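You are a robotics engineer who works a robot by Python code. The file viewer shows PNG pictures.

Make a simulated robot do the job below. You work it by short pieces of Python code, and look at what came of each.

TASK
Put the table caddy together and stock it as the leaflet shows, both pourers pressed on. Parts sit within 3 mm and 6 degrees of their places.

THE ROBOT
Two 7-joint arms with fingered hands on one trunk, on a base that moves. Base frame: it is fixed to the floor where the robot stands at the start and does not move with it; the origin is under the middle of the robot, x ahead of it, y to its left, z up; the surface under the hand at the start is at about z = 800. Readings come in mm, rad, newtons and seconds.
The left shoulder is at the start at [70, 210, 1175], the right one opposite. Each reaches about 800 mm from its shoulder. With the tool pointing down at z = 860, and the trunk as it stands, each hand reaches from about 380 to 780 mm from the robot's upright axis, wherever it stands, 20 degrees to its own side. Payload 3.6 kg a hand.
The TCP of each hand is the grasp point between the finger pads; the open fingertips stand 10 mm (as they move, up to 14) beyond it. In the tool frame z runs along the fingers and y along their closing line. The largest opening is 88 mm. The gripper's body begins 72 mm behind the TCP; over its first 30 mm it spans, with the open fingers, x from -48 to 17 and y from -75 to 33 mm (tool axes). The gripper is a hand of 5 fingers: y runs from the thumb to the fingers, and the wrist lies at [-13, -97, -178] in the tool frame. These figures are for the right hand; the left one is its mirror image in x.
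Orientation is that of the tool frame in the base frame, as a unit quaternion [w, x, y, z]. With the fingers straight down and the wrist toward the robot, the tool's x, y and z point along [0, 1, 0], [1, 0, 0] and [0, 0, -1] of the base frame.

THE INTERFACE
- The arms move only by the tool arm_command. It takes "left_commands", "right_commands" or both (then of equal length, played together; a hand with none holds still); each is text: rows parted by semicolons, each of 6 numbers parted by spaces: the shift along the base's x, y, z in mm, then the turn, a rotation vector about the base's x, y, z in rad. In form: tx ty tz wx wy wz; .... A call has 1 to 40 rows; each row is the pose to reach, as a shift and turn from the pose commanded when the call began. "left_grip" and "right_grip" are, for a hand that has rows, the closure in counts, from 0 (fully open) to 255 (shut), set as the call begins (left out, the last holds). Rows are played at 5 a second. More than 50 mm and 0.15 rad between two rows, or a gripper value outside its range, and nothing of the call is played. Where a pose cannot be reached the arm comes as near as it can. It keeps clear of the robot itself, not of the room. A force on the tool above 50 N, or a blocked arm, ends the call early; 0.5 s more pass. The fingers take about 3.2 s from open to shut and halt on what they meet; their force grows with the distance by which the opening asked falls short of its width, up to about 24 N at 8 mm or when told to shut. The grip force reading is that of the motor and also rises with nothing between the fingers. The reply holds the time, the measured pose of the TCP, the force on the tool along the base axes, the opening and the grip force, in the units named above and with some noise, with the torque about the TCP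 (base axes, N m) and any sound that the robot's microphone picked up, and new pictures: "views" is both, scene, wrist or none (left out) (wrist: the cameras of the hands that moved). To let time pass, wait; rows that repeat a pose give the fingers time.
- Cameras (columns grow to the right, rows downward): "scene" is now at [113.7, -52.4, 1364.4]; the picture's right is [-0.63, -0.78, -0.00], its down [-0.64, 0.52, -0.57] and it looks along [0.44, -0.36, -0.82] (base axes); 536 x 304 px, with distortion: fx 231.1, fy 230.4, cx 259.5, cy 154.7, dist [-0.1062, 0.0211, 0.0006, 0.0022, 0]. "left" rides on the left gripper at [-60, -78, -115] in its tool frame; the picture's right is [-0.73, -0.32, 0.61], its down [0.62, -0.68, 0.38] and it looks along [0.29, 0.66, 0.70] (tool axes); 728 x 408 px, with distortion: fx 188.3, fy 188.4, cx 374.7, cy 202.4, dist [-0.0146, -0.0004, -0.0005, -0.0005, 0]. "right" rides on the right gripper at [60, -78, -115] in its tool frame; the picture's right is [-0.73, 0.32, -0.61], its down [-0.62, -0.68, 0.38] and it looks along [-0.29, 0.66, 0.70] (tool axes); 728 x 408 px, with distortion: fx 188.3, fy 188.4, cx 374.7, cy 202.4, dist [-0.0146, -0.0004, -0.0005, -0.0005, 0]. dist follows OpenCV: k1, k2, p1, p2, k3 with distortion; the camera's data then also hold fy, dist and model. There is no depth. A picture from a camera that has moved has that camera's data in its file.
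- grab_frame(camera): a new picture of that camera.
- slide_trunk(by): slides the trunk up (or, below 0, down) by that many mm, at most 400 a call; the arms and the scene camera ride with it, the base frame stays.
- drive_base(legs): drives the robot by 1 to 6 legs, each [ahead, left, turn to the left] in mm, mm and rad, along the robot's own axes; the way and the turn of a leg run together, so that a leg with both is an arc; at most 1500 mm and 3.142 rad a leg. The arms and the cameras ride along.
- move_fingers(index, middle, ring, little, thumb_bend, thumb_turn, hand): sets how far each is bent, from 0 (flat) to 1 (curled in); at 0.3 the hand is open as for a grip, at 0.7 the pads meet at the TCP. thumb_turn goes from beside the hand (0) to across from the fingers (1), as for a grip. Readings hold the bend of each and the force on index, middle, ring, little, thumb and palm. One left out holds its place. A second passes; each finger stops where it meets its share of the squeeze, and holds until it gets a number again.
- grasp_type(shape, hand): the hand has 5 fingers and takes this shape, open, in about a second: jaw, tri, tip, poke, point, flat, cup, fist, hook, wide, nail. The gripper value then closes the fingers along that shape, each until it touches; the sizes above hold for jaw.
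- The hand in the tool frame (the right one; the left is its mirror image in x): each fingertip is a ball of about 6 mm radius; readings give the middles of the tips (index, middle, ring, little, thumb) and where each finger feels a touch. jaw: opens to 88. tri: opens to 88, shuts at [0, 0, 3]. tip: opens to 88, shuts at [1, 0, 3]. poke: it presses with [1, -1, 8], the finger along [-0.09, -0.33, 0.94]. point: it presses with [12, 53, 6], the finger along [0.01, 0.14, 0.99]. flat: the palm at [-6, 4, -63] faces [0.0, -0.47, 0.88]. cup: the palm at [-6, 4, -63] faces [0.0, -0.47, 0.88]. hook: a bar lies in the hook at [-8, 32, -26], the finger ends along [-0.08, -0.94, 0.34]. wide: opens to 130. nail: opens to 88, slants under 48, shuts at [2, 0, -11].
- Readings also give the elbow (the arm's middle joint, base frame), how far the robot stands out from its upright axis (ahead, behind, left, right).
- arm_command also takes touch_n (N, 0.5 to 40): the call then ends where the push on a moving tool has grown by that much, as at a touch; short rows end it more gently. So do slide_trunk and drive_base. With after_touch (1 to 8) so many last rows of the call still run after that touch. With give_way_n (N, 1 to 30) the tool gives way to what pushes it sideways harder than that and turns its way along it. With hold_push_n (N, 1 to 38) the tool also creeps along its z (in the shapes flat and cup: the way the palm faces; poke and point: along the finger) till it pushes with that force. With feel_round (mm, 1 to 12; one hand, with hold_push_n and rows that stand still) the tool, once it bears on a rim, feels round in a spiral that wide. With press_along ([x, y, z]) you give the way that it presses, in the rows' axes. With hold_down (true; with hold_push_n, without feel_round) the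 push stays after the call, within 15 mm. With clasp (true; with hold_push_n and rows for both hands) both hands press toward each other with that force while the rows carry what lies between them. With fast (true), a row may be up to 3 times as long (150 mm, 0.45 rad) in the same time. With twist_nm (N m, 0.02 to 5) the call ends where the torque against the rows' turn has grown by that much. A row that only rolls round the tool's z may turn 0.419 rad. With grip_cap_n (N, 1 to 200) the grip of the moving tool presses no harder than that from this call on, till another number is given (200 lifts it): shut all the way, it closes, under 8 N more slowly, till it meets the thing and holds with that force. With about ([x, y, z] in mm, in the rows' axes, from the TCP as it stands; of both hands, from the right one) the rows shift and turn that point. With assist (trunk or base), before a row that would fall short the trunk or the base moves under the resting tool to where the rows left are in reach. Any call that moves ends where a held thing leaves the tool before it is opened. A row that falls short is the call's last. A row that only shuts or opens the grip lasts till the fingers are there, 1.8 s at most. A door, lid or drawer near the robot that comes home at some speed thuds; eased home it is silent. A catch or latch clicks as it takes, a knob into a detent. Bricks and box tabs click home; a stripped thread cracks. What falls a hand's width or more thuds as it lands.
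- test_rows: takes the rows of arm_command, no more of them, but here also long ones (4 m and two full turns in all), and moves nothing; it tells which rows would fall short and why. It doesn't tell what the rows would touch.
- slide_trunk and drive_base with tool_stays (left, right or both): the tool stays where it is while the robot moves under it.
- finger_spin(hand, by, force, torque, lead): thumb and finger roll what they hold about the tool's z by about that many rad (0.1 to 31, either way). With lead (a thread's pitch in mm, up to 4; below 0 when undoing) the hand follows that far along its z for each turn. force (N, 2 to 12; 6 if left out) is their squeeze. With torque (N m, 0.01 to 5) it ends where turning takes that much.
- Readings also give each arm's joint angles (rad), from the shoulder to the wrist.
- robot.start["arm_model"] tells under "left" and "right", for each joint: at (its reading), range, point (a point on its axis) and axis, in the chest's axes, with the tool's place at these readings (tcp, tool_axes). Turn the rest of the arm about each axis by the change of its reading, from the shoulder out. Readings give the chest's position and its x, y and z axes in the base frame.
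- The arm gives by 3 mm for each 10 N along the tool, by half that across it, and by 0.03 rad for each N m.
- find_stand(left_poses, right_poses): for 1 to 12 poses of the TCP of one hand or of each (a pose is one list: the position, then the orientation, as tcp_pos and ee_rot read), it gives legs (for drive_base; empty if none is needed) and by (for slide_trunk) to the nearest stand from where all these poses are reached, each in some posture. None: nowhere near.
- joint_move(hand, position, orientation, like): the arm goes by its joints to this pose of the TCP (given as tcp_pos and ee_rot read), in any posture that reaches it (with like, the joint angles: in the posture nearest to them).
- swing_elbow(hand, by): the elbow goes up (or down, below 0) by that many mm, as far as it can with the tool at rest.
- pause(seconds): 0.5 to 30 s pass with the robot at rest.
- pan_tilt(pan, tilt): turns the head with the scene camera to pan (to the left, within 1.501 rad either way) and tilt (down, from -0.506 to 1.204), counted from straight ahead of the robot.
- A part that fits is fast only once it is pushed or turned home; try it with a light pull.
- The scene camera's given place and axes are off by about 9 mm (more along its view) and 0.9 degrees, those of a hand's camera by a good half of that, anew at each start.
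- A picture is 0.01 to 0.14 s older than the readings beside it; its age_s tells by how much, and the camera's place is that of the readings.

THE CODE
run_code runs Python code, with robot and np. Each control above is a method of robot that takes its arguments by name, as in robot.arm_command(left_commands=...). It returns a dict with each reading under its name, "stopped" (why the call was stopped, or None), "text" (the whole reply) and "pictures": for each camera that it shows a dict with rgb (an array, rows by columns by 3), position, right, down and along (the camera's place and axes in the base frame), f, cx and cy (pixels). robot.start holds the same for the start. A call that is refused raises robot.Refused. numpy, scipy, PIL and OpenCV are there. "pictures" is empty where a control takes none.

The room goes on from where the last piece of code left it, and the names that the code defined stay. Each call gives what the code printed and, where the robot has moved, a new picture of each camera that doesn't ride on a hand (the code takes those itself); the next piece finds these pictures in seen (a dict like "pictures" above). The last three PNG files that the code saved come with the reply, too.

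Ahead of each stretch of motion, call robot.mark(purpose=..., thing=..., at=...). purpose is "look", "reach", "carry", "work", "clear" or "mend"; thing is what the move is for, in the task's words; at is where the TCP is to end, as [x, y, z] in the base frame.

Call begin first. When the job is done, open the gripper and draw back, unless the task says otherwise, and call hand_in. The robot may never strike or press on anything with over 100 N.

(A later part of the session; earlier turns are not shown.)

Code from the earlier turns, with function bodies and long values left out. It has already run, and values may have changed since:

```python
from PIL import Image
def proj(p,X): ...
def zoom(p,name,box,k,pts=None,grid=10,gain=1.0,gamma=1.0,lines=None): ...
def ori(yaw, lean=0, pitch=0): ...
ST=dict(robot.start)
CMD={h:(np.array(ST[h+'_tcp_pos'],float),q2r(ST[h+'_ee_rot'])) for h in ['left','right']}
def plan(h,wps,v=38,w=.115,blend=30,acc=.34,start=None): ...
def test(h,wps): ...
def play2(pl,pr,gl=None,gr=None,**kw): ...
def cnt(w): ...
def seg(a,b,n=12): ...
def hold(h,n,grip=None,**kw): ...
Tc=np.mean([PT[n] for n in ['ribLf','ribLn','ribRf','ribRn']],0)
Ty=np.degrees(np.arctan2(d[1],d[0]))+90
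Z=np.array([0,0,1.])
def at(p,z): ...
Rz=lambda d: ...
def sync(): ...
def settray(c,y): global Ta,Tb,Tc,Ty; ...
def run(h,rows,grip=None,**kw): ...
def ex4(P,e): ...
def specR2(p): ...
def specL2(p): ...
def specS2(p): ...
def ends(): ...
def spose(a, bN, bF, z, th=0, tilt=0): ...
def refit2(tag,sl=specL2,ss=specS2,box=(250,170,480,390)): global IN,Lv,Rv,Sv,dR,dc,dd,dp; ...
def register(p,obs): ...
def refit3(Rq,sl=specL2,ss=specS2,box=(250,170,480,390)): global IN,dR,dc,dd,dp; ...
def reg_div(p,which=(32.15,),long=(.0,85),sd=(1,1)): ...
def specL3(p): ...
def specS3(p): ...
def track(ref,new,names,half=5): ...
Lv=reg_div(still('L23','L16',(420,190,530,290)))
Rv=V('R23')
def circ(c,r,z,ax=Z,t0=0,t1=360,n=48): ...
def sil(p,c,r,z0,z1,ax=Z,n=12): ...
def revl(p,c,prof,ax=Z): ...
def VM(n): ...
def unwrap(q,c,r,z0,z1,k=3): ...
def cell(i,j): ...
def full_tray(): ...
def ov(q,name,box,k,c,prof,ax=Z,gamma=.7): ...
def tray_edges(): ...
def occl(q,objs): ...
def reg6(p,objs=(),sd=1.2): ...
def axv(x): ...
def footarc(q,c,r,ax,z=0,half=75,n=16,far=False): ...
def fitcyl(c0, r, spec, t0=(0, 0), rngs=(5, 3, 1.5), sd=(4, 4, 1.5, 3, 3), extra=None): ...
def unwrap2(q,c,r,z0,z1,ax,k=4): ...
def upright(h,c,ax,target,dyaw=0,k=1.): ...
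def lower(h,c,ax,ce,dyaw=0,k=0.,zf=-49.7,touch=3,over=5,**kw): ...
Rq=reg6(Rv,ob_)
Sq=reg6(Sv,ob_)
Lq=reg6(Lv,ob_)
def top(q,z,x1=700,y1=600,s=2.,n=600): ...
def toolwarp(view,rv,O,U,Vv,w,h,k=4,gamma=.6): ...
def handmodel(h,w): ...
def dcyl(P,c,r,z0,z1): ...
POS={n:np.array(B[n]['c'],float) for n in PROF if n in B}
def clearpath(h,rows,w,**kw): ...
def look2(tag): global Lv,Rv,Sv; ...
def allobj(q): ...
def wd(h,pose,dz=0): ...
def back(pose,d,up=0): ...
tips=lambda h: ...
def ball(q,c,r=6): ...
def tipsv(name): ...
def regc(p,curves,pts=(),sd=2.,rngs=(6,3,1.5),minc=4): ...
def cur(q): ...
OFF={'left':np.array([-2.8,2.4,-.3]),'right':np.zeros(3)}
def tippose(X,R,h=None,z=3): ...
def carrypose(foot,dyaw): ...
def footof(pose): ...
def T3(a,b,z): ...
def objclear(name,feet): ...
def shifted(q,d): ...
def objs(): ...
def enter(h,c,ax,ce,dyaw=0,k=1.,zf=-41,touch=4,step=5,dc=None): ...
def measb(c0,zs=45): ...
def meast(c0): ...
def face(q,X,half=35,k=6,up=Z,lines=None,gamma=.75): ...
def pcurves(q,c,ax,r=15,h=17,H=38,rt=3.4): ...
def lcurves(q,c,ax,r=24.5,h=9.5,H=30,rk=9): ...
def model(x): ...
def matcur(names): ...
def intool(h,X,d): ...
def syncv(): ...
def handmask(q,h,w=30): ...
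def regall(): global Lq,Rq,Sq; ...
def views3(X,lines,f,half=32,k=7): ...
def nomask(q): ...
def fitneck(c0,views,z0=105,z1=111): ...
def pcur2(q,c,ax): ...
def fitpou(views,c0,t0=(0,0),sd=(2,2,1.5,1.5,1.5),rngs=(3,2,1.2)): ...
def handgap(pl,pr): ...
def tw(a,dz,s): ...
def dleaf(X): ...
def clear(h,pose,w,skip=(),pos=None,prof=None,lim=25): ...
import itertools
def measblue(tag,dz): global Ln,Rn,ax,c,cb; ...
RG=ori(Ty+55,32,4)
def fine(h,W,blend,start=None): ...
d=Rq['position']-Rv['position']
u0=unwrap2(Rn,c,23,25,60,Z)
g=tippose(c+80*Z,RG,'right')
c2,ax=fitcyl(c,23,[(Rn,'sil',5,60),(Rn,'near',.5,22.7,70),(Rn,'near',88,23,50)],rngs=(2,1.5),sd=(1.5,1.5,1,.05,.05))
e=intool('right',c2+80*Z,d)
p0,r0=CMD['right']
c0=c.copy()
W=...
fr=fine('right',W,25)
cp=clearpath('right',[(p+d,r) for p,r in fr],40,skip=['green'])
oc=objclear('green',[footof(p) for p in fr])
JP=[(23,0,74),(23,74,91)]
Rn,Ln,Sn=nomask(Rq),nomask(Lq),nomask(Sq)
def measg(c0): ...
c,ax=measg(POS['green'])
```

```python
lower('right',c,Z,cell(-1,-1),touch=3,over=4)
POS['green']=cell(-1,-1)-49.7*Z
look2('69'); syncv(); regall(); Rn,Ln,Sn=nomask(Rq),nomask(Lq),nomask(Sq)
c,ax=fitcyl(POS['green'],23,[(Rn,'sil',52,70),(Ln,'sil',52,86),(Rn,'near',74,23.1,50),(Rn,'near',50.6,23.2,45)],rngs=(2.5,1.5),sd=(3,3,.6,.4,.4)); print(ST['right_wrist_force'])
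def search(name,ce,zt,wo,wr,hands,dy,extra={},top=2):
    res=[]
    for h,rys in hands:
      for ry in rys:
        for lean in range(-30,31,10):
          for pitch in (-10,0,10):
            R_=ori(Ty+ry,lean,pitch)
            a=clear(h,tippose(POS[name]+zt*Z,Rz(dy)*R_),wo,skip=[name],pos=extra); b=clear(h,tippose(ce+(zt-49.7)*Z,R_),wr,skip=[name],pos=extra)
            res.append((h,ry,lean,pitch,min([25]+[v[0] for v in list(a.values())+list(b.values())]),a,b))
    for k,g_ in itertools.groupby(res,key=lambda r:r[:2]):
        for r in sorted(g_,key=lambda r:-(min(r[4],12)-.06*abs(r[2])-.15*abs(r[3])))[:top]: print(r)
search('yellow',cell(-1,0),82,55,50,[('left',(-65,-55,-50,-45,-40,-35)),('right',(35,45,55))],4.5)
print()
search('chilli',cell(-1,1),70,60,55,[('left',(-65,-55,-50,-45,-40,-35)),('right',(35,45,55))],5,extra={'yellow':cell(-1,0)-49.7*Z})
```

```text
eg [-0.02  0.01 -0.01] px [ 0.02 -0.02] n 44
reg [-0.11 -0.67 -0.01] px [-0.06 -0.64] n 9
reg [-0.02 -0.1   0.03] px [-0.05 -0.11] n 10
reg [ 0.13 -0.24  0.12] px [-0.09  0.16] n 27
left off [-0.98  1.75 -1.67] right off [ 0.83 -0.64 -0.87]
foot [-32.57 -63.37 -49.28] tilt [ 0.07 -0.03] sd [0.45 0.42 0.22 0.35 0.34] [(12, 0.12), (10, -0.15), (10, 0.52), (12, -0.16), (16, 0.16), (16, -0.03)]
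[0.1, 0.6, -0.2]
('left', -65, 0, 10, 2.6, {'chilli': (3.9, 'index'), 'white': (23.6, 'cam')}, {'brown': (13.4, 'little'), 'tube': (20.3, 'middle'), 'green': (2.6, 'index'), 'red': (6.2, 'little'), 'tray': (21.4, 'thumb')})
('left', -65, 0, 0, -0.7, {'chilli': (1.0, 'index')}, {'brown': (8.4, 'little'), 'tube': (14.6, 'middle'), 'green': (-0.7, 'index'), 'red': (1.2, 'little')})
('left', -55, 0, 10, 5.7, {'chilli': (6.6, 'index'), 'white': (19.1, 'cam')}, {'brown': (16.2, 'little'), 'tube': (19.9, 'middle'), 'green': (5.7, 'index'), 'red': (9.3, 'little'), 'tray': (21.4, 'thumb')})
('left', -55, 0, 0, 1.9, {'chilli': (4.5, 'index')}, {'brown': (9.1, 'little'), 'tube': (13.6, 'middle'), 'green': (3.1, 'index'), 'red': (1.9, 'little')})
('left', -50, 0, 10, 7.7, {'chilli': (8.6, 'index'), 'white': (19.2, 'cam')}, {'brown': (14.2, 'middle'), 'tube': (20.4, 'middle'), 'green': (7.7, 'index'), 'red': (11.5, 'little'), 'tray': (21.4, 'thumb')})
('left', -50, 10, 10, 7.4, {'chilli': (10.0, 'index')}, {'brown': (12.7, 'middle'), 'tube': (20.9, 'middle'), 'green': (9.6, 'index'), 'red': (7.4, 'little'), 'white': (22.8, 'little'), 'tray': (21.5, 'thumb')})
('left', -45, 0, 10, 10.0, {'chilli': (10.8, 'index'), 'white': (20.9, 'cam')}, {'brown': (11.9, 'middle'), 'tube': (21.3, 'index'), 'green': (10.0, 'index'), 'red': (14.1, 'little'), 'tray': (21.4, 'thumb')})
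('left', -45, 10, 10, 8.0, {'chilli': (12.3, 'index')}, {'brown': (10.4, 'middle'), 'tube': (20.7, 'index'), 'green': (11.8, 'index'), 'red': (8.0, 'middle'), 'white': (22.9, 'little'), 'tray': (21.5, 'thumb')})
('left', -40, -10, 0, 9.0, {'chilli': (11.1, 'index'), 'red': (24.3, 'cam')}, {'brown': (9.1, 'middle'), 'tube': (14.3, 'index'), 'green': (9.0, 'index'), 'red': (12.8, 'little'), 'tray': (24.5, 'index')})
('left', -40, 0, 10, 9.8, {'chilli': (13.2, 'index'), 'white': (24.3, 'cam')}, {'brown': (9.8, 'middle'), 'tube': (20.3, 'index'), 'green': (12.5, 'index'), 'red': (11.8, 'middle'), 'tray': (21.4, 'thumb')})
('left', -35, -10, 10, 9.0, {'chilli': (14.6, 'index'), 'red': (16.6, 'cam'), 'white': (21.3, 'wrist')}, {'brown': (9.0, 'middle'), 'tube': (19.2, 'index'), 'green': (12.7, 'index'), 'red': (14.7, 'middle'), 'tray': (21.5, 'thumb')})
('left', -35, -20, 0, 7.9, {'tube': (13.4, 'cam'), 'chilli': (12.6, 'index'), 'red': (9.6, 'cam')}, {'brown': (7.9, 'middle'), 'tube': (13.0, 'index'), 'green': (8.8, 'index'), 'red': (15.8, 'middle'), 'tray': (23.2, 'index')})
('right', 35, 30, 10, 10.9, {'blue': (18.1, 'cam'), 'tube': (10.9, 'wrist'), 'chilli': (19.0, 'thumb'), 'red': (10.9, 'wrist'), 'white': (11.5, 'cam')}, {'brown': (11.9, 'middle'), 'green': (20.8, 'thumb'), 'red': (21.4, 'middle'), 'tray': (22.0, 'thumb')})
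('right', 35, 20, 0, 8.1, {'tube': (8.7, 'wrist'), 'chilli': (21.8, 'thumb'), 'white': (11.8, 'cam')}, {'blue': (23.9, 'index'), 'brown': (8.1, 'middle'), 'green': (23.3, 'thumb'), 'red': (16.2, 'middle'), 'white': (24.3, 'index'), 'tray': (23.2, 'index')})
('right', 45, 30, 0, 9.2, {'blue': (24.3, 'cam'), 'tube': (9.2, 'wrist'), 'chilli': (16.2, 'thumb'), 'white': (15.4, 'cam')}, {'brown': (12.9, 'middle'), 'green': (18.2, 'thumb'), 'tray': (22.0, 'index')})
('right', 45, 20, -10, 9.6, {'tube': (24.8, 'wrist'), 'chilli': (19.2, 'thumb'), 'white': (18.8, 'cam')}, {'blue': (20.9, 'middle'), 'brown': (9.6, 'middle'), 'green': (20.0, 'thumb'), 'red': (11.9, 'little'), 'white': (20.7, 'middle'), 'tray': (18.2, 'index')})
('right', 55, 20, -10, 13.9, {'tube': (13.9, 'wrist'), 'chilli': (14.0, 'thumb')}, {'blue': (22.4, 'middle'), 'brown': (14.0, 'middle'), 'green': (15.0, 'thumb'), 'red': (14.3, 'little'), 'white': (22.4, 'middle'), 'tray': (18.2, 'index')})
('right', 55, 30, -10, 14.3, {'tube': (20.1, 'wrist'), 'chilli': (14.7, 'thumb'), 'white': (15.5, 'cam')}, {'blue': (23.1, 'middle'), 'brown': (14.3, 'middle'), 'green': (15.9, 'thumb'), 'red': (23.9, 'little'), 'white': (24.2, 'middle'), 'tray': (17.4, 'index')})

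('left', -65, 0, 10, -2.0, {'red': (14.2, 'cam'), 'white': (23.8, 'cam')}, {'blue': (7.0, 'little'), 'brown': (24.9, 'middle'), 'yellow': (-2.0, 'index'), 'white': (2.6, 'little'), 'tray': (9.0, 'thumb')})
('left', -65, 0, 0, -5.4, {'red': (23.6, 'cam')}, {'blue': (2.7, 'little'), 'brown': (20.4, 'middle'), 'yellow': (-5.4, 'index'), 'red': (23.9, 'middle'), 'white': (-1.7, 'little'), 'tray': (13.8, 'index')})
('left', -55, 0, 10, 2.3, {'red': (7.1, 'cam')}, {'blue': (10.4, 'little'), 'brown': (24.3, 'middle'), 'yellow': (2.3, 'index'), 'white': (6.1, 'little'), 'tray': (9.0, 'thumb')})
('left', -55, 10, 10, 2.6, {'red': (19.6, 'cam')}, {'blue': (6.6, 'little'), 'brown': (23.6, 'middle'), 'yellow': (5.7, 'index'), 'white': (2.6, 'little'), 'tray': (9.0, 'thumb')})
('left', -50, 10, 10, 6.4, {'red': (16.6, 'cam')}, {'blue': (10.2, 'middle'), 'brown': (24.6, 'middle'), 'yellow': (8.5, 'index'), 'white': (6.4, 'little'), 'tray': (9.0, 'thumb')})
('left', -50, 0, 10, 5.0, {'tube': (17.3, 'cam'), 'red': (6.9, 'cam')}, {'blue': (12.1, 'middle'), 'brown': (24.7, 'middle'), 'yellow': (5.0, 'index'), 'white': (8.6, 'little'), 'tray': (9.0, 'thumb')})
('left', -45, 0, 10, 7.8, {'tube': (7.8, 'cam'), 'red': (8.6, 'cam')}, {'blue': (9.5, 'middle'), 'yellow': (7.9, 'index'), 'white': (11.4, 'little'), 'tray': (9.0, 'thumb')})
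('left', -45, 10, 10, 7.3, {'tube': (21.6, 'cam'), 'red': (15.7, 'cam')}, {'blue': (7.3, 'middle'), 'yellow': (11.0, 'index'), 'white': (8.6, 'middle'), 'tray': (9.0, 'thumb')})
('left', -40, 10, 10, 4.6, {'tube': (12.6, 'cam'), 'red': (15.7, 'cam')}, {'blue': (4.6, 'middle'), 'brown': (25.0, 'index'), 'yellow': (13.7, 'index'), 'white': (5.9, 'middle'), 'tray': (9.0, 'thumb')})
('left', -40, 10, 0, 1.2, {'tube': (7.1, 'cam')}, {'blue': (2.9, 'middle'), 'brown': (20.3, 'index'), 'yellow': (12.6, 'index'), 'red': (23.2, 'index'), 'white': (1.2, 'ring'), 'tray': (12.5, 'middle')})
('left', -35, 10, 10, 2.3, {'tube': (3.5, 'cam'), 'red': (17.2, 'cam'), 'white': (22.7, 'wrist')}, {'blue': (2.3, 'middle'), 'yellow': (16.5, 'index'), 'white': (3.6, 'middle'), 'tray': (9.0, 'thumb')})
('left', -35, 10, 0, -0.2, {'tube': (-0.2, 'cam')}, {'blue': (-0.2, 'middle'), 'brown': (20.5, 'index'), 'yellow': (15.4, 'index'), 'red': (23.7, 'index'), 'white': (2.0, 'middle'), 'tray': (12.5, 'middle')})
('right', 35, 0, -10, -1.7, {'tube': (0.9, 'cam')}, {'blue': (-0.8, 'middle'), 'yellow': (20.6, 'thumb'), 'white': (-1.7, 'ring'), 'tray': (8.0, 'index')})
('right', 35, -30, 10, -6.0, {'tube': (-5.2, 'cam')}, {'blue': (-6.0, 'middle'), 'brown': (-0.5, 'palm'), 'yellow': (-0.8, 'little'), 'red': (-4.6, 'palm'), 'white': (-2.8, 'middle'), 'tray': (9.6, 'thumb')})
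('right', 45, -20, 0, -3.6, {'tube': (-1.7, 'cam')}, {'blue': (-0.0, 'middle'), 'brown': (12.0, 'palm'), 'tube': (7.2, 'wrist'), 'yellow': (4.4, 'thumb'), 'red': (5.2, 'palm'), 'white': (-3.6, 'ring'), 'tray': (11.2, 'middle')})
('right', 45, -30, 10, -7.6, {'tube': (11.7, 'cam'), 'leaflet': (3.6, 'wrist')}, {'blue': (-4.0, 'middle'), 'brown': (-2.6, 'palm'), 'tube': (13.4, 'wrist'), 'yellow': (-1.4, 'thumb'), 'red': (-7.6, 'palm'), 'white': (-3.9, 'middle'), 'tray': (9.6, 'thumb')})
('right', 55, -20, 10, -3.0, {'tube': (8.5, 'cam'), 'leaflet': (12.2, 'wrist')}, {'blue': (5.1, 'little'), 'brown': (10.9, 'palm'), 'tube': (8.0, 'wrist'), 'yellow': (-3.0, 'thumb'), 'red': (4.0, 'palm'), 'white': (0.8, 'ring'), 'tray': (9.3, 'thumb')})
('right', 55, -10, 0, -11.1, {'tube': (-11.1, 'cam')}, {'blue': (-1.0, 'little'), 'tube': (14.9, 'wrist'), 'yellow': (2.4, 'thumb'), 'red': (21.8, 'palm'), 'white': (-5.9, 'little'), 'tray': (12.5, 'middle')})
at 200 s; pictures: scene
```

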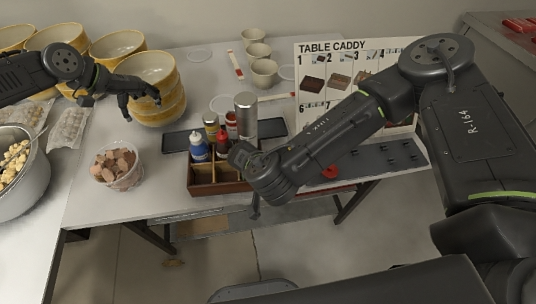

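```python
POS['green']=at(c,Tc[2]-49.7)
def search2(name,ce,zt,wo,wr,h,rys,leans,pitches,dy,extra={},top=5):
    res=[]
    for ry in rys:
        for lean in leans:
          for pitch in pitches:
            R_=ori(Ty+ry,lean,pitch)
            a=clear(h,tippose(POS[name]+zt*Z,Rz(dy)*R_),wo,skip=[name],pos=extra); b=clear(h,tippose(ce+(zt-49.7)*Z,R_),wr,skip=[name],pos=extra)
            res.append((round(min([25]+[v[0]-(6 if v[1] in('cam','wrist') else 0) for v in list(a.values())+list(b.values())]),1),ry,lean,pitch,a,b))
    for r in sorted(res,key=lambda r:-r[0])[:top]: print(r)
    print()
search2('chilli',cell(-1,1),71,60,55,'left',range(-85,-44,5),range(-20,11,5),(0,5,10),5)
search2('yellow',cell(-1,0),82,55,50,'left',range(-55,-34,3),range(-15,11,5),(0,5,10,15),4.5,extra={'chilli':cell(-1,1)-49.7*Z})
search2('chilli',cell(-1,1),71,60,55,'left',range(-54,-40,2),range(0,11,3),(7,10,13),5,extra={'yellow':cell(-1,0)-49.7*Z},top=3)
```

```text
(7.6, -45, 10, 10, {'tube': (21.6, 'cam'), 'yellow': (9.6, 'thumb'), 'red': (16.7, 'cam')}, {'blue': (7.6, 'middle'), 'white': (8.6, 'middle'), 'tray': (10.0, 'thumb')})
(6.7, -50, 5, 10, {'tube': (23.4, 'cam'), 'yellow': (7.9, 'thumb'), 'red': (12.7, 'cam')}, {'blue': (11.2, 'little'), 'brown': (24.8, 'middle'), 'white': (7.2, 'little'), 'tray': (10.0, 'thumb')})
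(6.7, -45, 5, 10, {'tube': (14.2, 'cam'), 'yellow': (11.7, 'thumb'), 'red': (12.7, 'cam')}, {'blue': (9.2, 'middle'), 'white': (10.6, 'little'), 'tray': (10.0, 'thumb')})
(5.8, -50, 10, 10, {'yellow': (5.8, 'thumb'), 'red': (17.5, 'cam')}, {'blue': (10.4, 'little'), 'brown': (24.7, 'middle'), 'white': (6.4, 'little'), 'tray': (10.0, 'thumb')})
(4.8, -45, 10, 5, {'tube': (17.6, 'cam'), 'yellow': (9.8, 'thumb')}, {'blue': (7.1, 'middle'), 'brown': (23.3, 'index'), 'white': (4.8, 'ring'), 'tray': (12.9, 'thumb')})

(11.3, -40, -5, 15, {'white': (18.8, 'cam')}, {'brown': (11.5, 'middle'), 'tube': (24.1, 'index'), 'green': (11.3, 'index'), 'chilli': (17.2, 'thumb'), 'red': (16.4, 'middle'), 'tray': (18.8, 'thumb')})
(10.7, -40, 0, 15, {'white': (17.4, 'cam')}, {'brown': (10.7, 'middle'), 'tube': (23.9, 'index'), 'green': (12.5, 'index'), 'chilli': (16.8, 'thumb'), 'red': (13.3, 'middle'), 'tray': (18.7, 'thumb')})
(10.4, -43, 5, 15, {'white': (16.4, 'cam')}, {'brown': (11.1, 'middle'), 'tube': (24.2, 'index'), 'green': (11.9, 'index'), 'chilli': (14.4, 'thumb'), 'red': (11.2, 'middle'), 'tray': (18.8, 'thumb')})
(10.4, -40, -5, 10, {'white': (24.8, 'cam')}, {'brown': (10.4, 'middle'), 'tube': (20.4, 'index'), 'green': (10.8, 'index'), 'chilli': (17.8, 'thumb'), 'red': (15.0, 'middle'), 'tray': (21.4, 'thumb')})
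(10.4, -37, -5, 15, {'white': (17.8, 'wrist')}, {'brown': (10.4, 'middle'), 'tube': (23.3, 'index'), 'green': (12.7, 'index'), 'chilli': (19.1, 'thumb'), 'red': (15.0, 'middle'), 'tray': (18.8, 'thumb')})

(8.5, -46, 9, 10, {'tube': (21.8, 'cam'), 'red': (16.0, 'cam')}, {'blue': (8.5, 'middle'), 'yellow': (10.4, 'index'), 'white': (9.6, 'little'), 'tray': (10.0, 'thumb')})
(8.0, -48, 9, 10, {'red': (16.0, 'cam')}, {'blue': (9.7, 'middle'), 'yellow': (9.3, 'index'), 'white': (8.0, 'little'), 'tray': (10.0, 'thumb')})
(7.6, -48, 6, 10, {'tube': (21.1, 'cam'), 'red': (13.6, 'cam')}, {'blue': (10.6, 'middle'), 'yellow': (8.3, 'index'), 'white': (8.3, 'little'), 'tray': (10.0, 'thumb')})
at 200 s; pictures: none, as the robot has not moved
```

```python
ex={'yellow':cell(-1,0)-49.7*Z,'chilli':cell(-1,1)-49.7*Z}
for ry in (25,35,45,55):
  for lean,pitch in ((0,0),(10,0),(0,10),(10,10),(15,10)):
    R_=ori(Ty+ry,lean,pitch)
    print(ry,lean,pitch,clear('right',tippose(ex['chilli']+(81-7+24)*Z,R_),30,skip=['chilli','lid'],pos=ex),clear('right',tippose(POS['lid']+24*Z,R_),32,skip=['lid']),round(wd('right',tippose(POS['lid']+80*Z,R_))))
RL=ori(Ty+40,8,8); gL=tippose(POS['lid']+24*Z,RL,'right')
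syncv(); p0,r0=CMD['right']
WR=[(p0+30*Z-8*Ta,r0),(T3(-46,-120,930),ori(Ty+48,27,5)),(T3(-34,-240,910),RL),back(gL,0,50)]
fr=fine('right',WR,20); print(clearpath('right',fr,55),min(wd('right',p) for p in fr))
RY=ori(Ty-43+4.5,-2,11); gY=tippose(POS['yellow']+82*Z,RY,'left')
WL=[(T3(120,70,965),ori(Ty-44,-1,8)),back(gY,0,32)]
fl=fine('left',WL,30); print(clearpath('left',fl,58))
pr=plan('right',WR,v=32,blend=20,acc=.3); pl=plan('left',WL,v=18,w=.06,blend=30,acc=.3); print(len(pr),len(pl))
print(test('right',pr+[gL])); print(test('left',pl+[gY]))
```

```text
25 0 0 {'blue': (12.2, 'middle'), 'white': (6.5, 'middle')} {'h0': (19.4, 'index')} 308
25 10 0 {'blue': (15.3, 'middle'), 'white': (10.1, 'middle')} {'h0': (18.3, 'index')} 289
25 0 10 {'blue': (17.3, 'middle'), 'white': (12.1, 'middle')} {'h0': (22.1, 'index')} 297
25 10 10 {'blue': (19.5, 'middle'), 'white': (15.1, 'middle')} {'h0': (21.4, 'index')} 279
25 15 10 {'blue': (19.8, 'middle'), 'white': (16.6, 'middle')} {'h0': (20.8, 'index')} 271
35 0 0 {'blue': (15.5, 'middle'), 'white': (10.1, 'middle')} {'h0': (19.5, 'index')} 322
35 10 0 {'blue': (18.2, 'middle'), 'white': (14.7, 'middle')} {'h0': (18.6, 'index')} 298
35 0 10 {'blue': (19.4, 'middle'), 'yellow': (24.2, 'thumb'), 'white': (14.4, 'middle')} {'h0': (22.5, 'index')} 314
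35 10 10 {'blue': (20.5, 'middle'), 'yellow': (24.6, 'thumb'), 'white': (18.3, 'middle')} {'h0': (21.9, 'index')} 293
35 15 10 {'blue': (20.9, 'middle'), 'yellow': (24.6, 'thumb'), 'white': (19.8, 'middle')} {'h0': (21.5, 'index')} 283
45 0 0 {'blue': (19.4, 'middle'), 'yellow': (22.2, 'thumb'), 'white': (14.4, 'little')} {'h0': (20.8, 'index')} 337
45 10 0 {'blue': (20.6, 'middle'), 'yellow': (22.8, 'thumb'), 'white': (19.2, 'little')} {'h0': (20.2, 'index')} 310
45 0 10 {'blue': (21.4, 'middle'), 'yellow': (19.5, 'thumb'), 'white': (17.8, 'middle')} {'h0': (23.8, 'index')} 334
45 10 10 {'blue': (22.3, 'middle'), 'yellow': (20.2, 'thumb'), 'white': (22.1, 'middle')} {'h0': (23.4, 'index')} 309
45 15 10 {'blue': (22.8, 'middle'), 'yellow': (20.5, 'thumb'), 'white': (23.7, 'middle')} {'h0': (23.1, 'index')} 298
55 0 0 {'blue': (22.2, 'middle'), 'yellow': (18.8, 'thumb'), 'white': (10.0, 'little')} {'h0': (19.5, 'middle')} 353
55 10 0 {'blue': (22.9, 'middle'), 'yellow': (19.5, 'thumb'), 'white': (17.8, 'little')} {'h0': (20.4, 'middle')} 324
55 0 10 {'blue': (23.9, 'middle'), 'yellow': (15.2, 'thumb'), 'white': (17.9, 'little')} {'h0': (22.5, 'middle')} 354
55 10 10 {'blue': (24.9, 'middle'), 'yellow': (16.0, 'thumb'), 'white': (24.8, 'little')} {'h0': (23.2, 'middle')} 328
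55 15 10 {'yellow': (16.3, 'thumb')} {'h0': (23.5, 'middle')} 317
{'tube': (16.6, 'middle', 4), 'green': (3.8, 'thumb', 0)} 254.31316896888364
{'yellow': (14.3, 'thumb', 17)}
11 13
every row is in reach
right fingertips at the last pose, as now bent (base frame): [[316.0, -387.0, 833.0], [322.0, -401.0, 835.0], [289.0, -416.0, 890.0], [290.0, -426.0, 895.0], [269.0, -410.0, 826.0]]
every row is in reach
left fingertips at the last pose, as now bent (base frame): [[591.0, -212.0, 892.0], [605.0, -205.0, 892.0], [590.0, -152.0, 934.0], [598.0, -146.0, 941.0], [562.0, -139.0, 878.0]]
at 200 s; pictures: scene
```

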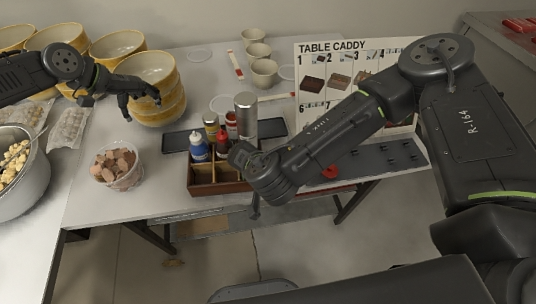

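```python
RL=ori(Ty+42,6,3); gL=tippose(POS['lid']+24*Z,RL,'right')
WR=[(p0+36*Z-2*Ta,r0),(T3(-46,-120,935),ori(Ty+49,26,4)),(T3(-34,-240,912),RL),back(gL,0,55)]
fr=fine('right',WR,16); print(clearpath('right',fr,58),min(wd('right',p) for p in fr))
robot.mark(purpose='clear',thing='picks jar',at=list(map(float,WR[-1][0])))
hold('right',1,grip=cnt(58),quiet=True)
pr=plan('right',WR,v=28,blend=16,acc=.3); pl=plan('left',WL,v=18,w=.06,blend=30,acc=.3); print(len(pr),len(pl))
assert test('right',pr).startswith('every')
robot.mark(purpose='reach',thing='sesame jar',at=list(map(float,gY[0])))
play2(pl,pr,cnt(56),None); sync()
look2('70'); syncv(); regall(); Rn,Ln,Sn=nomask(Rq),nomask(Lq),nomask(Sq)
zoom(Rq,'r.png',(200,0,460,200),4.5,grid=50,gamma=.7,lines=allobj(Rq))
zoom(Lq,'l.png',(280,60,728,408),2.8,grid=50,gamma=.7,lines=allobj(Lq))
```

```text
{'tube': (12.2, 'middle', 4), 'green': (3.8, 'thumb', 0)} 256.1594584858675
13 13
left t 206.1 pos [ 580.3 -173.3  921.3] yaw/lean/pitch [-62.04  -1.83  10.75] F [0.5, -0.3, -0.4] T [0.03, -0.01, -0.02] w 57.5 ff [0.1, 0.0, 0.0, 0.0, 0.0, 0.0] elbow [448.4, 203.4, 1195.5] stopped None
right t 206.1 pos [ 295.5 -400.8  888.3] yaw/lean/pitch [18.52  5.82  2.92] F [-0.1, 1.1, -0.5] T [0.02, -0.01, -0.01] w 58.6 ff [0.1, 0.0, 0.1, 0.1, 0.0, 0.1] elbow [-62.6, -527.4, 1173.0] stopped None
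reg [ 0.14  0.33 -0.08] px [ 0.08 -0.91] n 11
reg [ 0.02  0.04 -0.02] px [ 0.02 -0.13] n 11
reg [ 0.06 -0.54 -0.62] px [-0.04 -0.88] n 10
reg [ 0.01 -0.07 -0.07] px [-0.02 -0.15] n 8
reg [ 0.06 -0.29  0.09] px [-0.13  0.13] n 39
left off [-1.14  1.97 -1.5 ] right off [ 1.04 -0.47 -1.58]
at 206 s; pictures: scene, r.png, l.png
```

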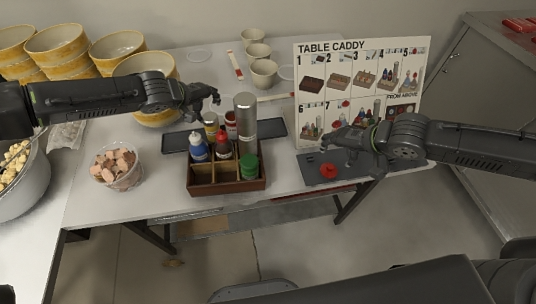

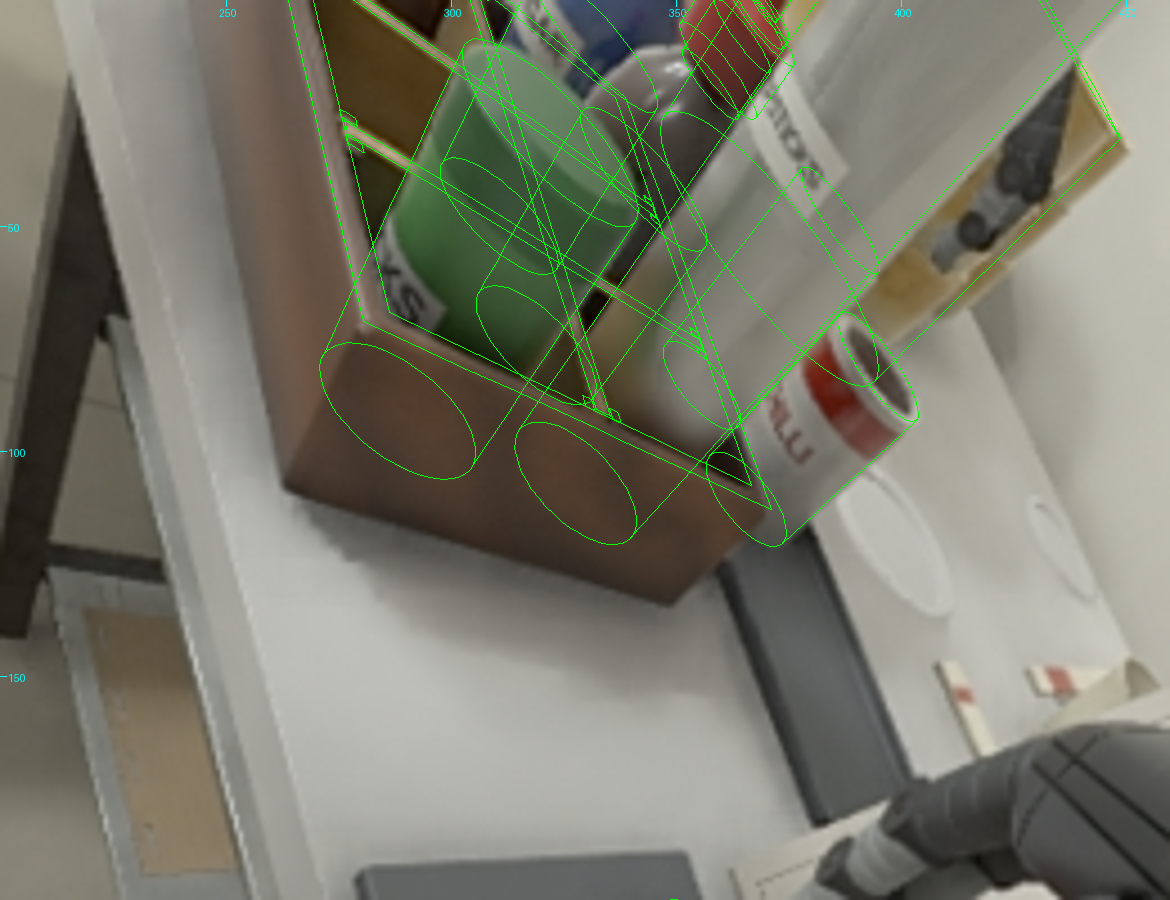

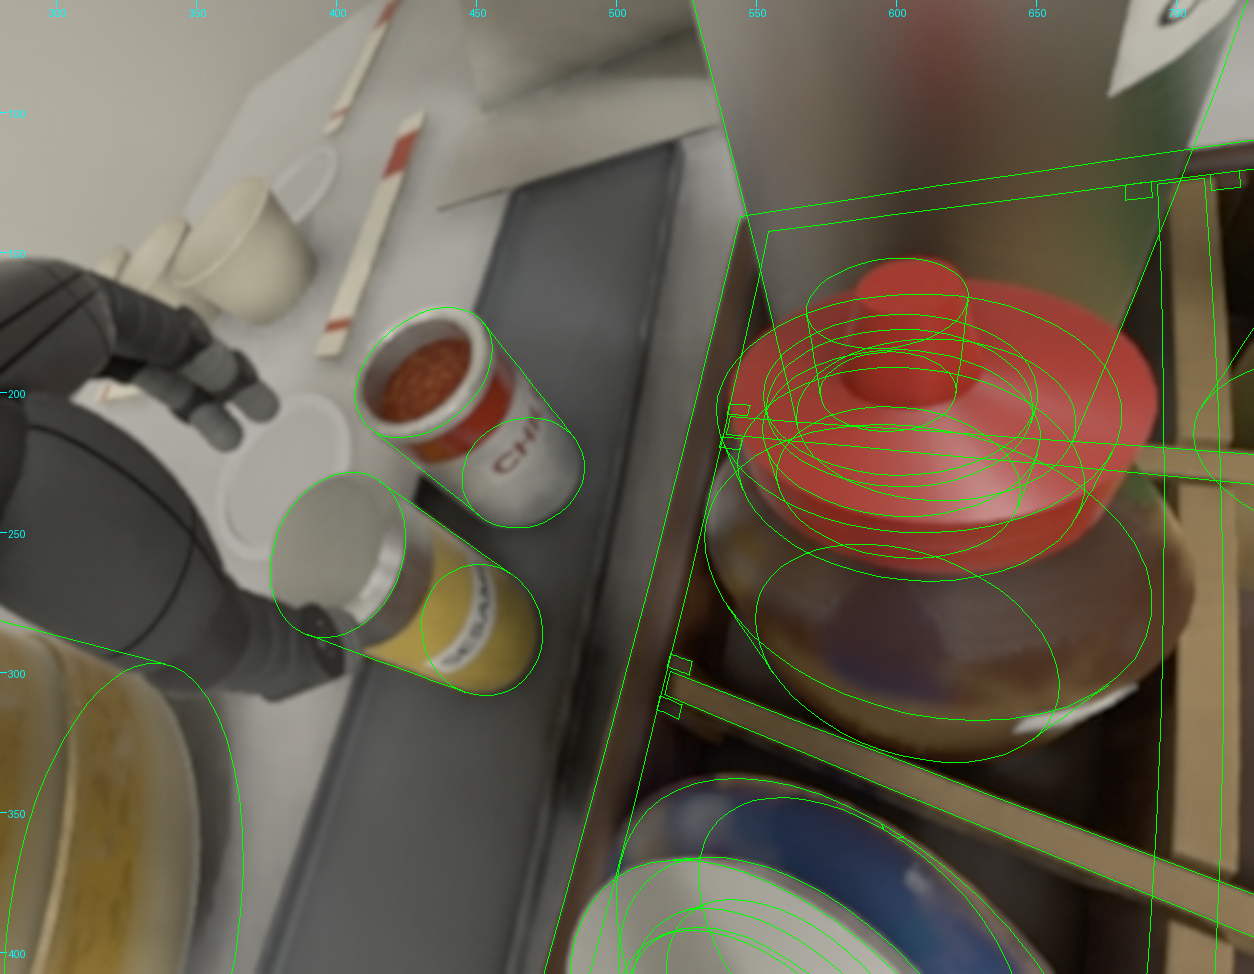

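```python
c,ax=fitcyl(POS['yellow'],23,[(Ln,'sil',5,70),(Ln,'near',.5,22.7,70),(Ln,'far',90,22,70),(Sn,'sil',25,70)],rngs=(2,1.5),sd=(3,3,.5,.05,.05)); print(c-POS['yellow'])
POS['yellow']=c; d=Lq['position']-Lv['position']; OFF['left']=d
u0=unwrap2(Ln,c,23,25,60,Z)
g=tippose(c+82*Z,RY,'left'); print(clear('left',(g[0]+d,g[1]),57,skip=['yellow']))
run('left',plan('left',[g],v=14,acc=.4))
look2('71'); syncv(); Ln=nomask(shifted(Lv,d))
c2,ax=fitcyl(c,23,[(Ln,'sil',5,60),(Ln,'near',.5,22.7,70),(Ln,'near',74,23.1,50)],rngs=(2,1.5),sd=(1.5,1.5,1,.05,.05))
e=intool('left',c2+82*Z,d); print('axis in tool',e)
zoom(Ln,'l.png',(280,60,728,408),2.8,grid=50,gamma=.7,lines=[proj(Ln,l) for l in revl(Ln,c2,JP)])
assert abs(e[0])<2.5 and abs(e[1])<2.5 and abs(e[2]-3)<2.5
hold('left',1,grip=255,grip_cap_n=14)
look2('72'); syncv(); Ln=nomask(shifted(Lv,d)); print(ST['left_fingertips'],ST['left_touch'])
c,ax=fitcyl(c2,23,[(Ln,'sil',5,60),(Ln,'near',.5,22.7,70),(Ln,'near',74,23.1,50)],rngs=(3,2,1.5),sd=(2,2,.3,1,1)); print(c-c2)
zoom(Ln,'l.png',(280,60,728,408),2.8,grid=50,gamma=.7,lines=[proj(Ln,l) for l in revl(Ln,c,JP,ax)])
Image.fromarray(np.vstack([u0,unwrap2(Ln,c,23,25,60,ax)])).save('u.png')
```

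```text
foot [132.79  35.71 -51.29] tilt [ 0.   -0.01] sd [0.27 0.18 0.39 0.05 0.05] [(11, 0.18), (12, -0.33), (16, -0.04), (16, -0.33), (12, 0.15), (12, 0.01)]
[ 1.08 -0.44  0.63]
{'chilli': (12.3, 'index'), 'white': (20.3, 'cam')}
left t 207.2 pos [ 584.27 -173.73  890.09] ypl [-62.07  -1.85  10.91] F [-0.9, -0.4, -1.2] None T [0.0, -0.01, 0.0] w 57.5 ff [0.0, 0.0, 0.0, 0.0, 0.0, 0.0] elbow [446.0, 199.1, 1169.8] stopped None
foot [133.25  35.96 -51.74] tilt [-0.01 -0.  ] sd [0.36 0.23 0.6  0.05 0.05] [(10, 0.15), (12, -0.12), (16, 0.32), (12, -0.17)]
axis in tool [-0.18 -0.7   2.31]
left t 209.1 pos [ 584.3  -173.33  890.11] ypl [-62.01  -1.86  10.85] F [0.2, 1.1, -0.2] [-0.26, 0.16, 0.11] T [0.02, 0.05, -0.01] w 39.3 ff [6.5, 6.7, 0.0, 0.0, 13.3, 0.0] elbow [448.0, 199.8, 1170.6] stopped None
[[-8.5, 24.0, 2.7], [6.2, 24.0, 3.9], [21.0, -6.5, -50.7], [30.6, -7.3, -55.4], [0.6, -29.6, 3.4]] [[-6.5, 20.8, 2.9], [5.9, 21.3, 2.8], None, None, [0.3, -24.8, 3.0]]
foot [134.21  35.53 -51.69] tilt [-0.9   0.09] sd [0.27 0.22 0.29 0.22 0.31] [(11, 0.13), (12, -0.22), (16, 0.13), (12, 0.01)]
[ 0.71 -0.78  0.05]
at 209 s; pictures: scene, l.png, u.png
```

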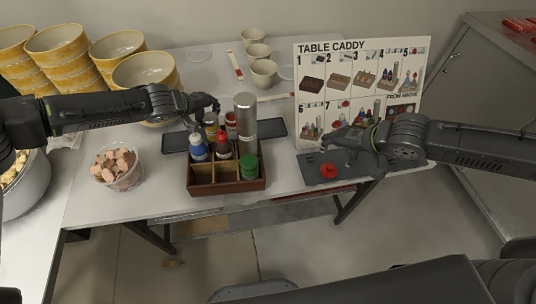

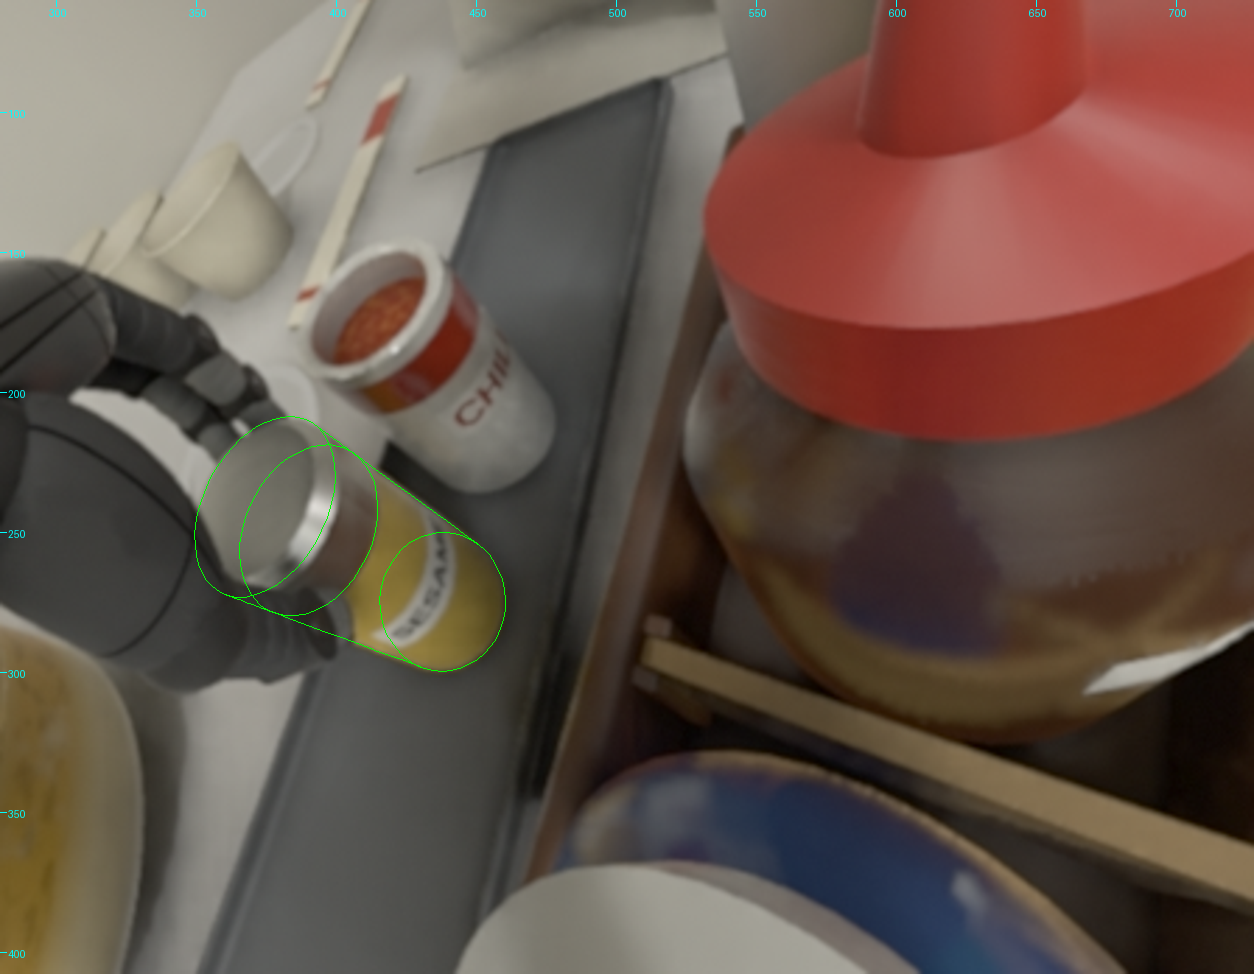

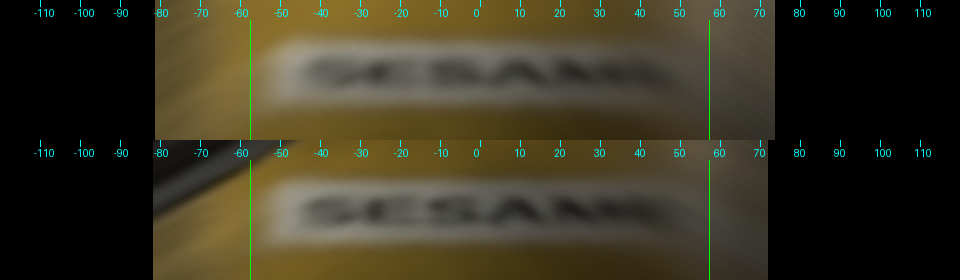

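```python
p0,r0=CMD['left']; ptrue=p0+d; c0=c.copy(); POS['yellow']=c.copy()
W=[carrypose(T3(132,35.5,880),0),carrypose(T3(100,36,970),-1),carrypose(T3(-18,26,972),-3),carrypose(T3(-38,4,930),-4),carrypose(T3(-32.2,0,866),-4)]
fr=fine('left',W,25); cp=clearpath('left',[(p+d,r) for p,r in fr],40,skip=['yellow']); oc=objclear('yellow',[footof(p) for p in fr]); print(cp,oc,min(wd('left',p) for p in fr))
rows=plan('left',W,v=32,w=.11,blend=25,acc=.22); print(test('left',rows+[carrypose(T3(-32.2,0,803),-4)]))
assert min(v[0] for v in list(cp.values())+list(oc.values()))>10
robot.mark(purpose='carry',thing='sesame jar',at=list(map(float,carrypose(T3(-32.2,0,806.2),-4)[0])))
run('left',rows)
look2('73'); syncv(); POS['yellow']=footof(CMD['left']); regall(); Rn,Ln,Sn=nomask(Rq),nomask(Lq),nomask(Sq)
c,ax=fitcyl(POS['yellow'],23,[(Ln,'sil',5,60),(Ln,'near',.5,22.7,70),(Ln,'near',74,23.1,50),(Sn,'near',.5,22.7,70)],rngs=(3,2,1.5),sd=(3,3,1.,1.5,1.5))
views3(c+30*Z,lambda q:revl(q,c,JP,ax)+list(full_tray()),'a.png',half=66,k=3.5)
Image.fromarray(np.vstack([unwrap2(q,c,23,25,60,ax) for q in (Ln,Sn)])).save('u.png')
zoom(Lq,'l.png',(280,60,728,408),2.8,grid=50,gamma=.7,lines=[proj(Lq,l) for l in full_tray()])
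```

```text
{'chilli': (18.7, 'index', 0)} {'chilli': (16.1, 0), 'red': (21.5, 23), 'white': (22.1, 22), 'green': (16.4, 39), 'brown': (15.4, 39)} 290.33895098016734
every row is in reach
left fingertips at the last pose, as now bent (base frame): [[419.0, -165.0, 889.0], [432.0, -159.0, 889.0], [427.0, -118.0, 937.0], [435.0, -112.0, 942.0], [405.0, -114.0, 879.0]]
left t 213.0 pos [ 415.89 -138.73  951.8 ] ypl [-65.86  -1.93  10.51] F [-0.6, 0.2, -0.9] None T [-0.03, 0.02, 0.0] w 37.9 ff [6.1, 7.4, 0.1, 0.0, 13.9, 0.0] elbow [437.5, 246.0, 1209.4] stopped None
reg [ 0.24 -0.83  0.18] px [0.32 0.81] n 19
reg [ 0.04 -0.11  0.  ] px [0.05 0.12] n 17
reg [-0.11 -0.26 -0.54] px [ 0.17 -0.57] n 2
reg [-0.01 -0.03 -0.06] px [ 0.03 -0.1 ] n 2
reg [-0.06 -0.13 -0.01] px [-0.08  0.01] n 18
left off [-0.86  1.03 -1.32] right off [ 0.83 -0.16 -1.5 ]
foot [-33.65  -0.14  10.47] tilt [-0.78  0.09] sd [0.36 0.26 0.79 0.28 0.32] [(11, 0.15), (12, -0.12), (16, 0.12), (12, 0.01), (16, -0.12)]
at 213 s; pictures: scene, a.png, u.png, l.png
```

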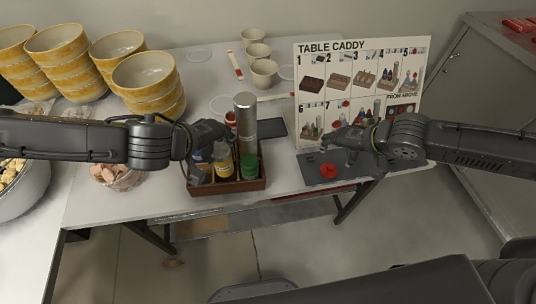

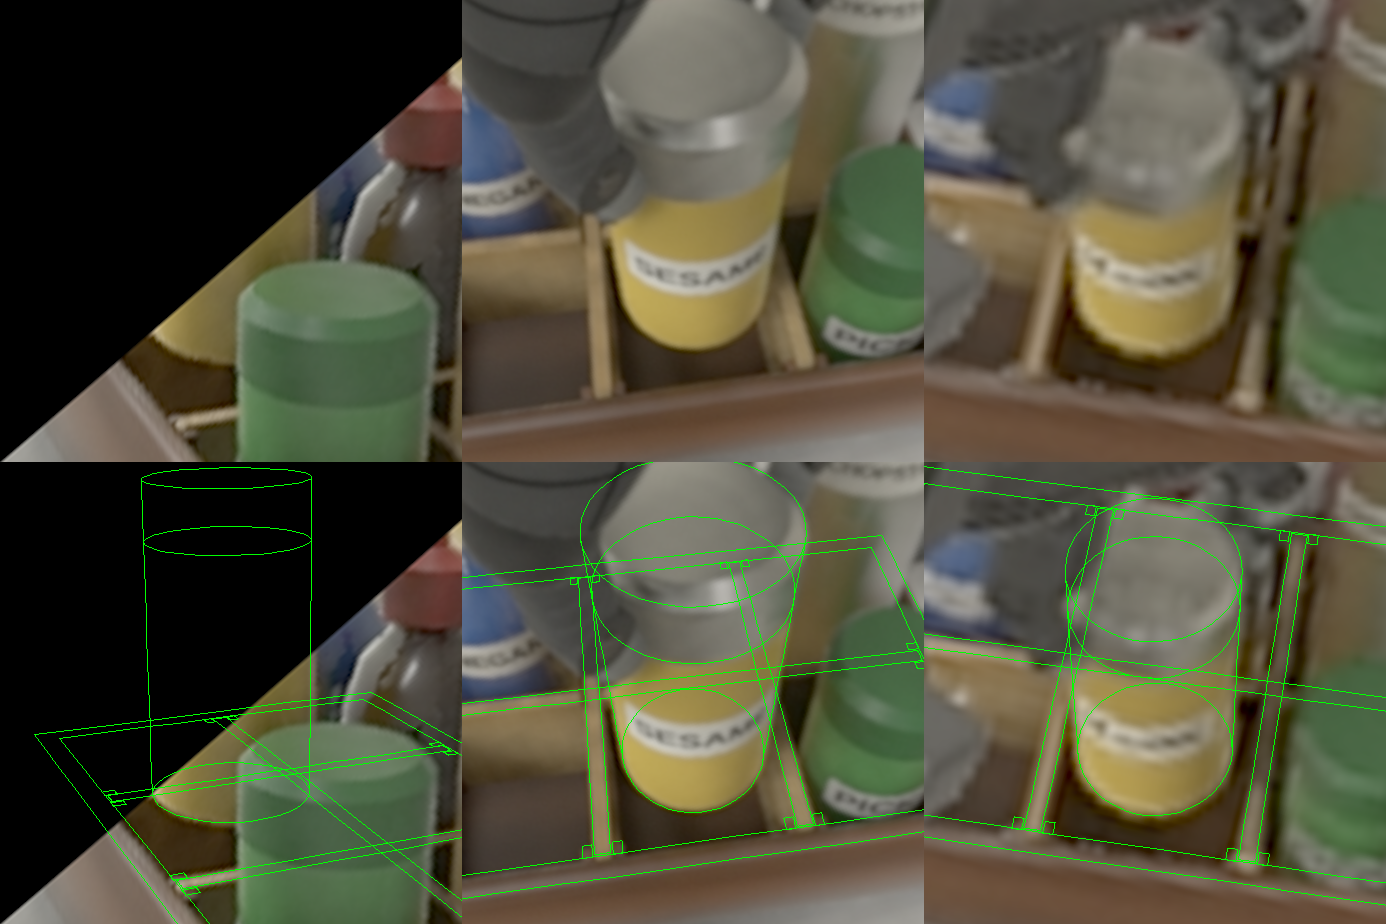

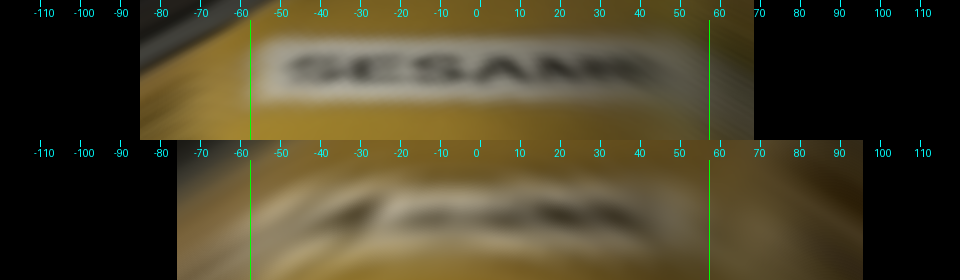

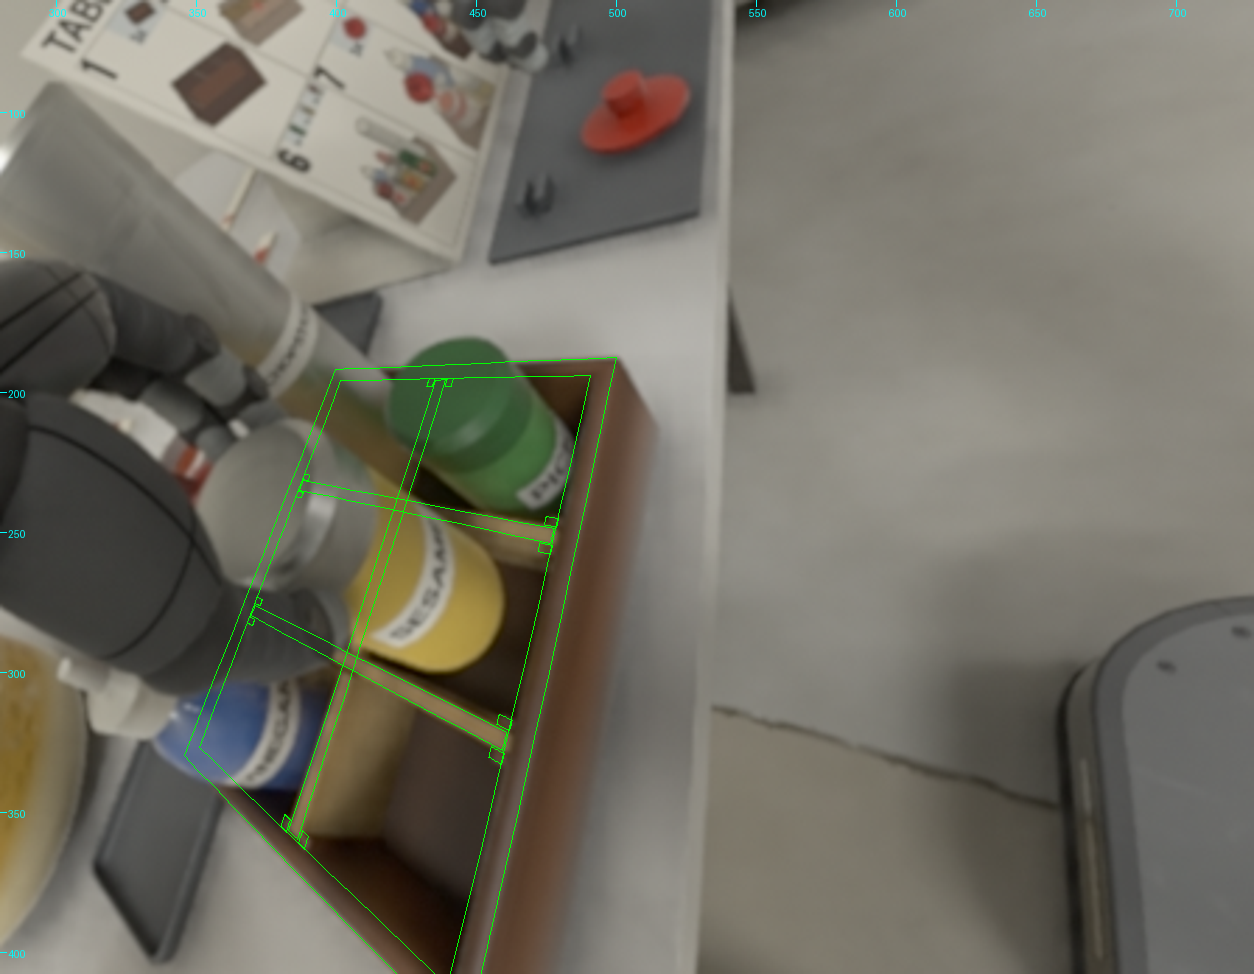

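```python
POS['yellow']=enter('left',c,ax,cell(-1,0),0,.8)
def caddycur(names):
    def f(q):
        o=list(tray_edges()); S_=lambda a0,b0,a1,b1,n=12:seg(Tc+a0*Ta+b0*Tb,Tc+a1*Ta+b1*Tb,n)
        o+=[S_(-61.9,b0,-61.9,b1,8) for b0,b1 in ((42,88),(-22,22),(-88,-42))]+[S_(-55,s*94.1,-8,s*94.1,8) for s in (-1,1)]
        return o
    return f
look2('74'); syncv(); regall(); Rn,Ln,Sn=nomask(Rq),nomask(Lq),nomask(Sq)
Rm=dict(Rn); Rm['mask']=occl(Rn,[(POS['green'],22,91)])
c,ax=fitcyl(POS['yellow'],23,[(Ln,'sil',45,66),(Ln,'near',50.6,23.2,45),(Ln,'near',74,23.1,50),(Rm,'sil',45,72),(Sn,'sil',45,85)],rngs=(2.5,1.5),sd=(3,3,.7,.4,.4))
views3(c+55*Z,lambda q:revl(q,c,JP,ax)+revl(q,POS['green'],JP)+list(full_tray()),'a.png',half=66,k=3.5)
```

```text
left t 215.9 pos [ 419.82 -140.59  900.02] ypl [-65.8   -2.13  10.63] F [0.3, -0.8, -1.1] None T [-0.02, 0.04, 0.02] w 38.1 ff [6.1, 6.8, 0.1, 0.0, 13.3, 0.1] elbow [442.2, 239.3, 1171.2] stopped None
went [  3.93  -1.86 -51.78] of [  2.19  -0.93 -51.48]
reg [-0.54 -0.45 -0.31] px [-0.7   0.47] n 9
reg [-0.05 -0.04 -0.02] px [-0.07  0.05] n 9
reg [0. 0. 0.] px [0. 0.] n 0
reg [0. 0. 0.] px [0. 0.] n 0
reg [-0.05 -0.1  -0.01] px [-0.07  0.  ] n 13
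left off [-1.74  1.49 -1.83] right off [ 0.96  0.13 -0.89]
foot [-31.27  -0.37 -41.51] tilt [-0.28  0.01] sd [0.42 0.42 0.48 0.34 0.35] [(4, -0.2), (12, -0.0), (16, 0.12), (12, -0.25), (3, -0.01), (0, None), (12, -0.51), (12, -0.01)]
at 216 s; pictures: scene, a.png
```

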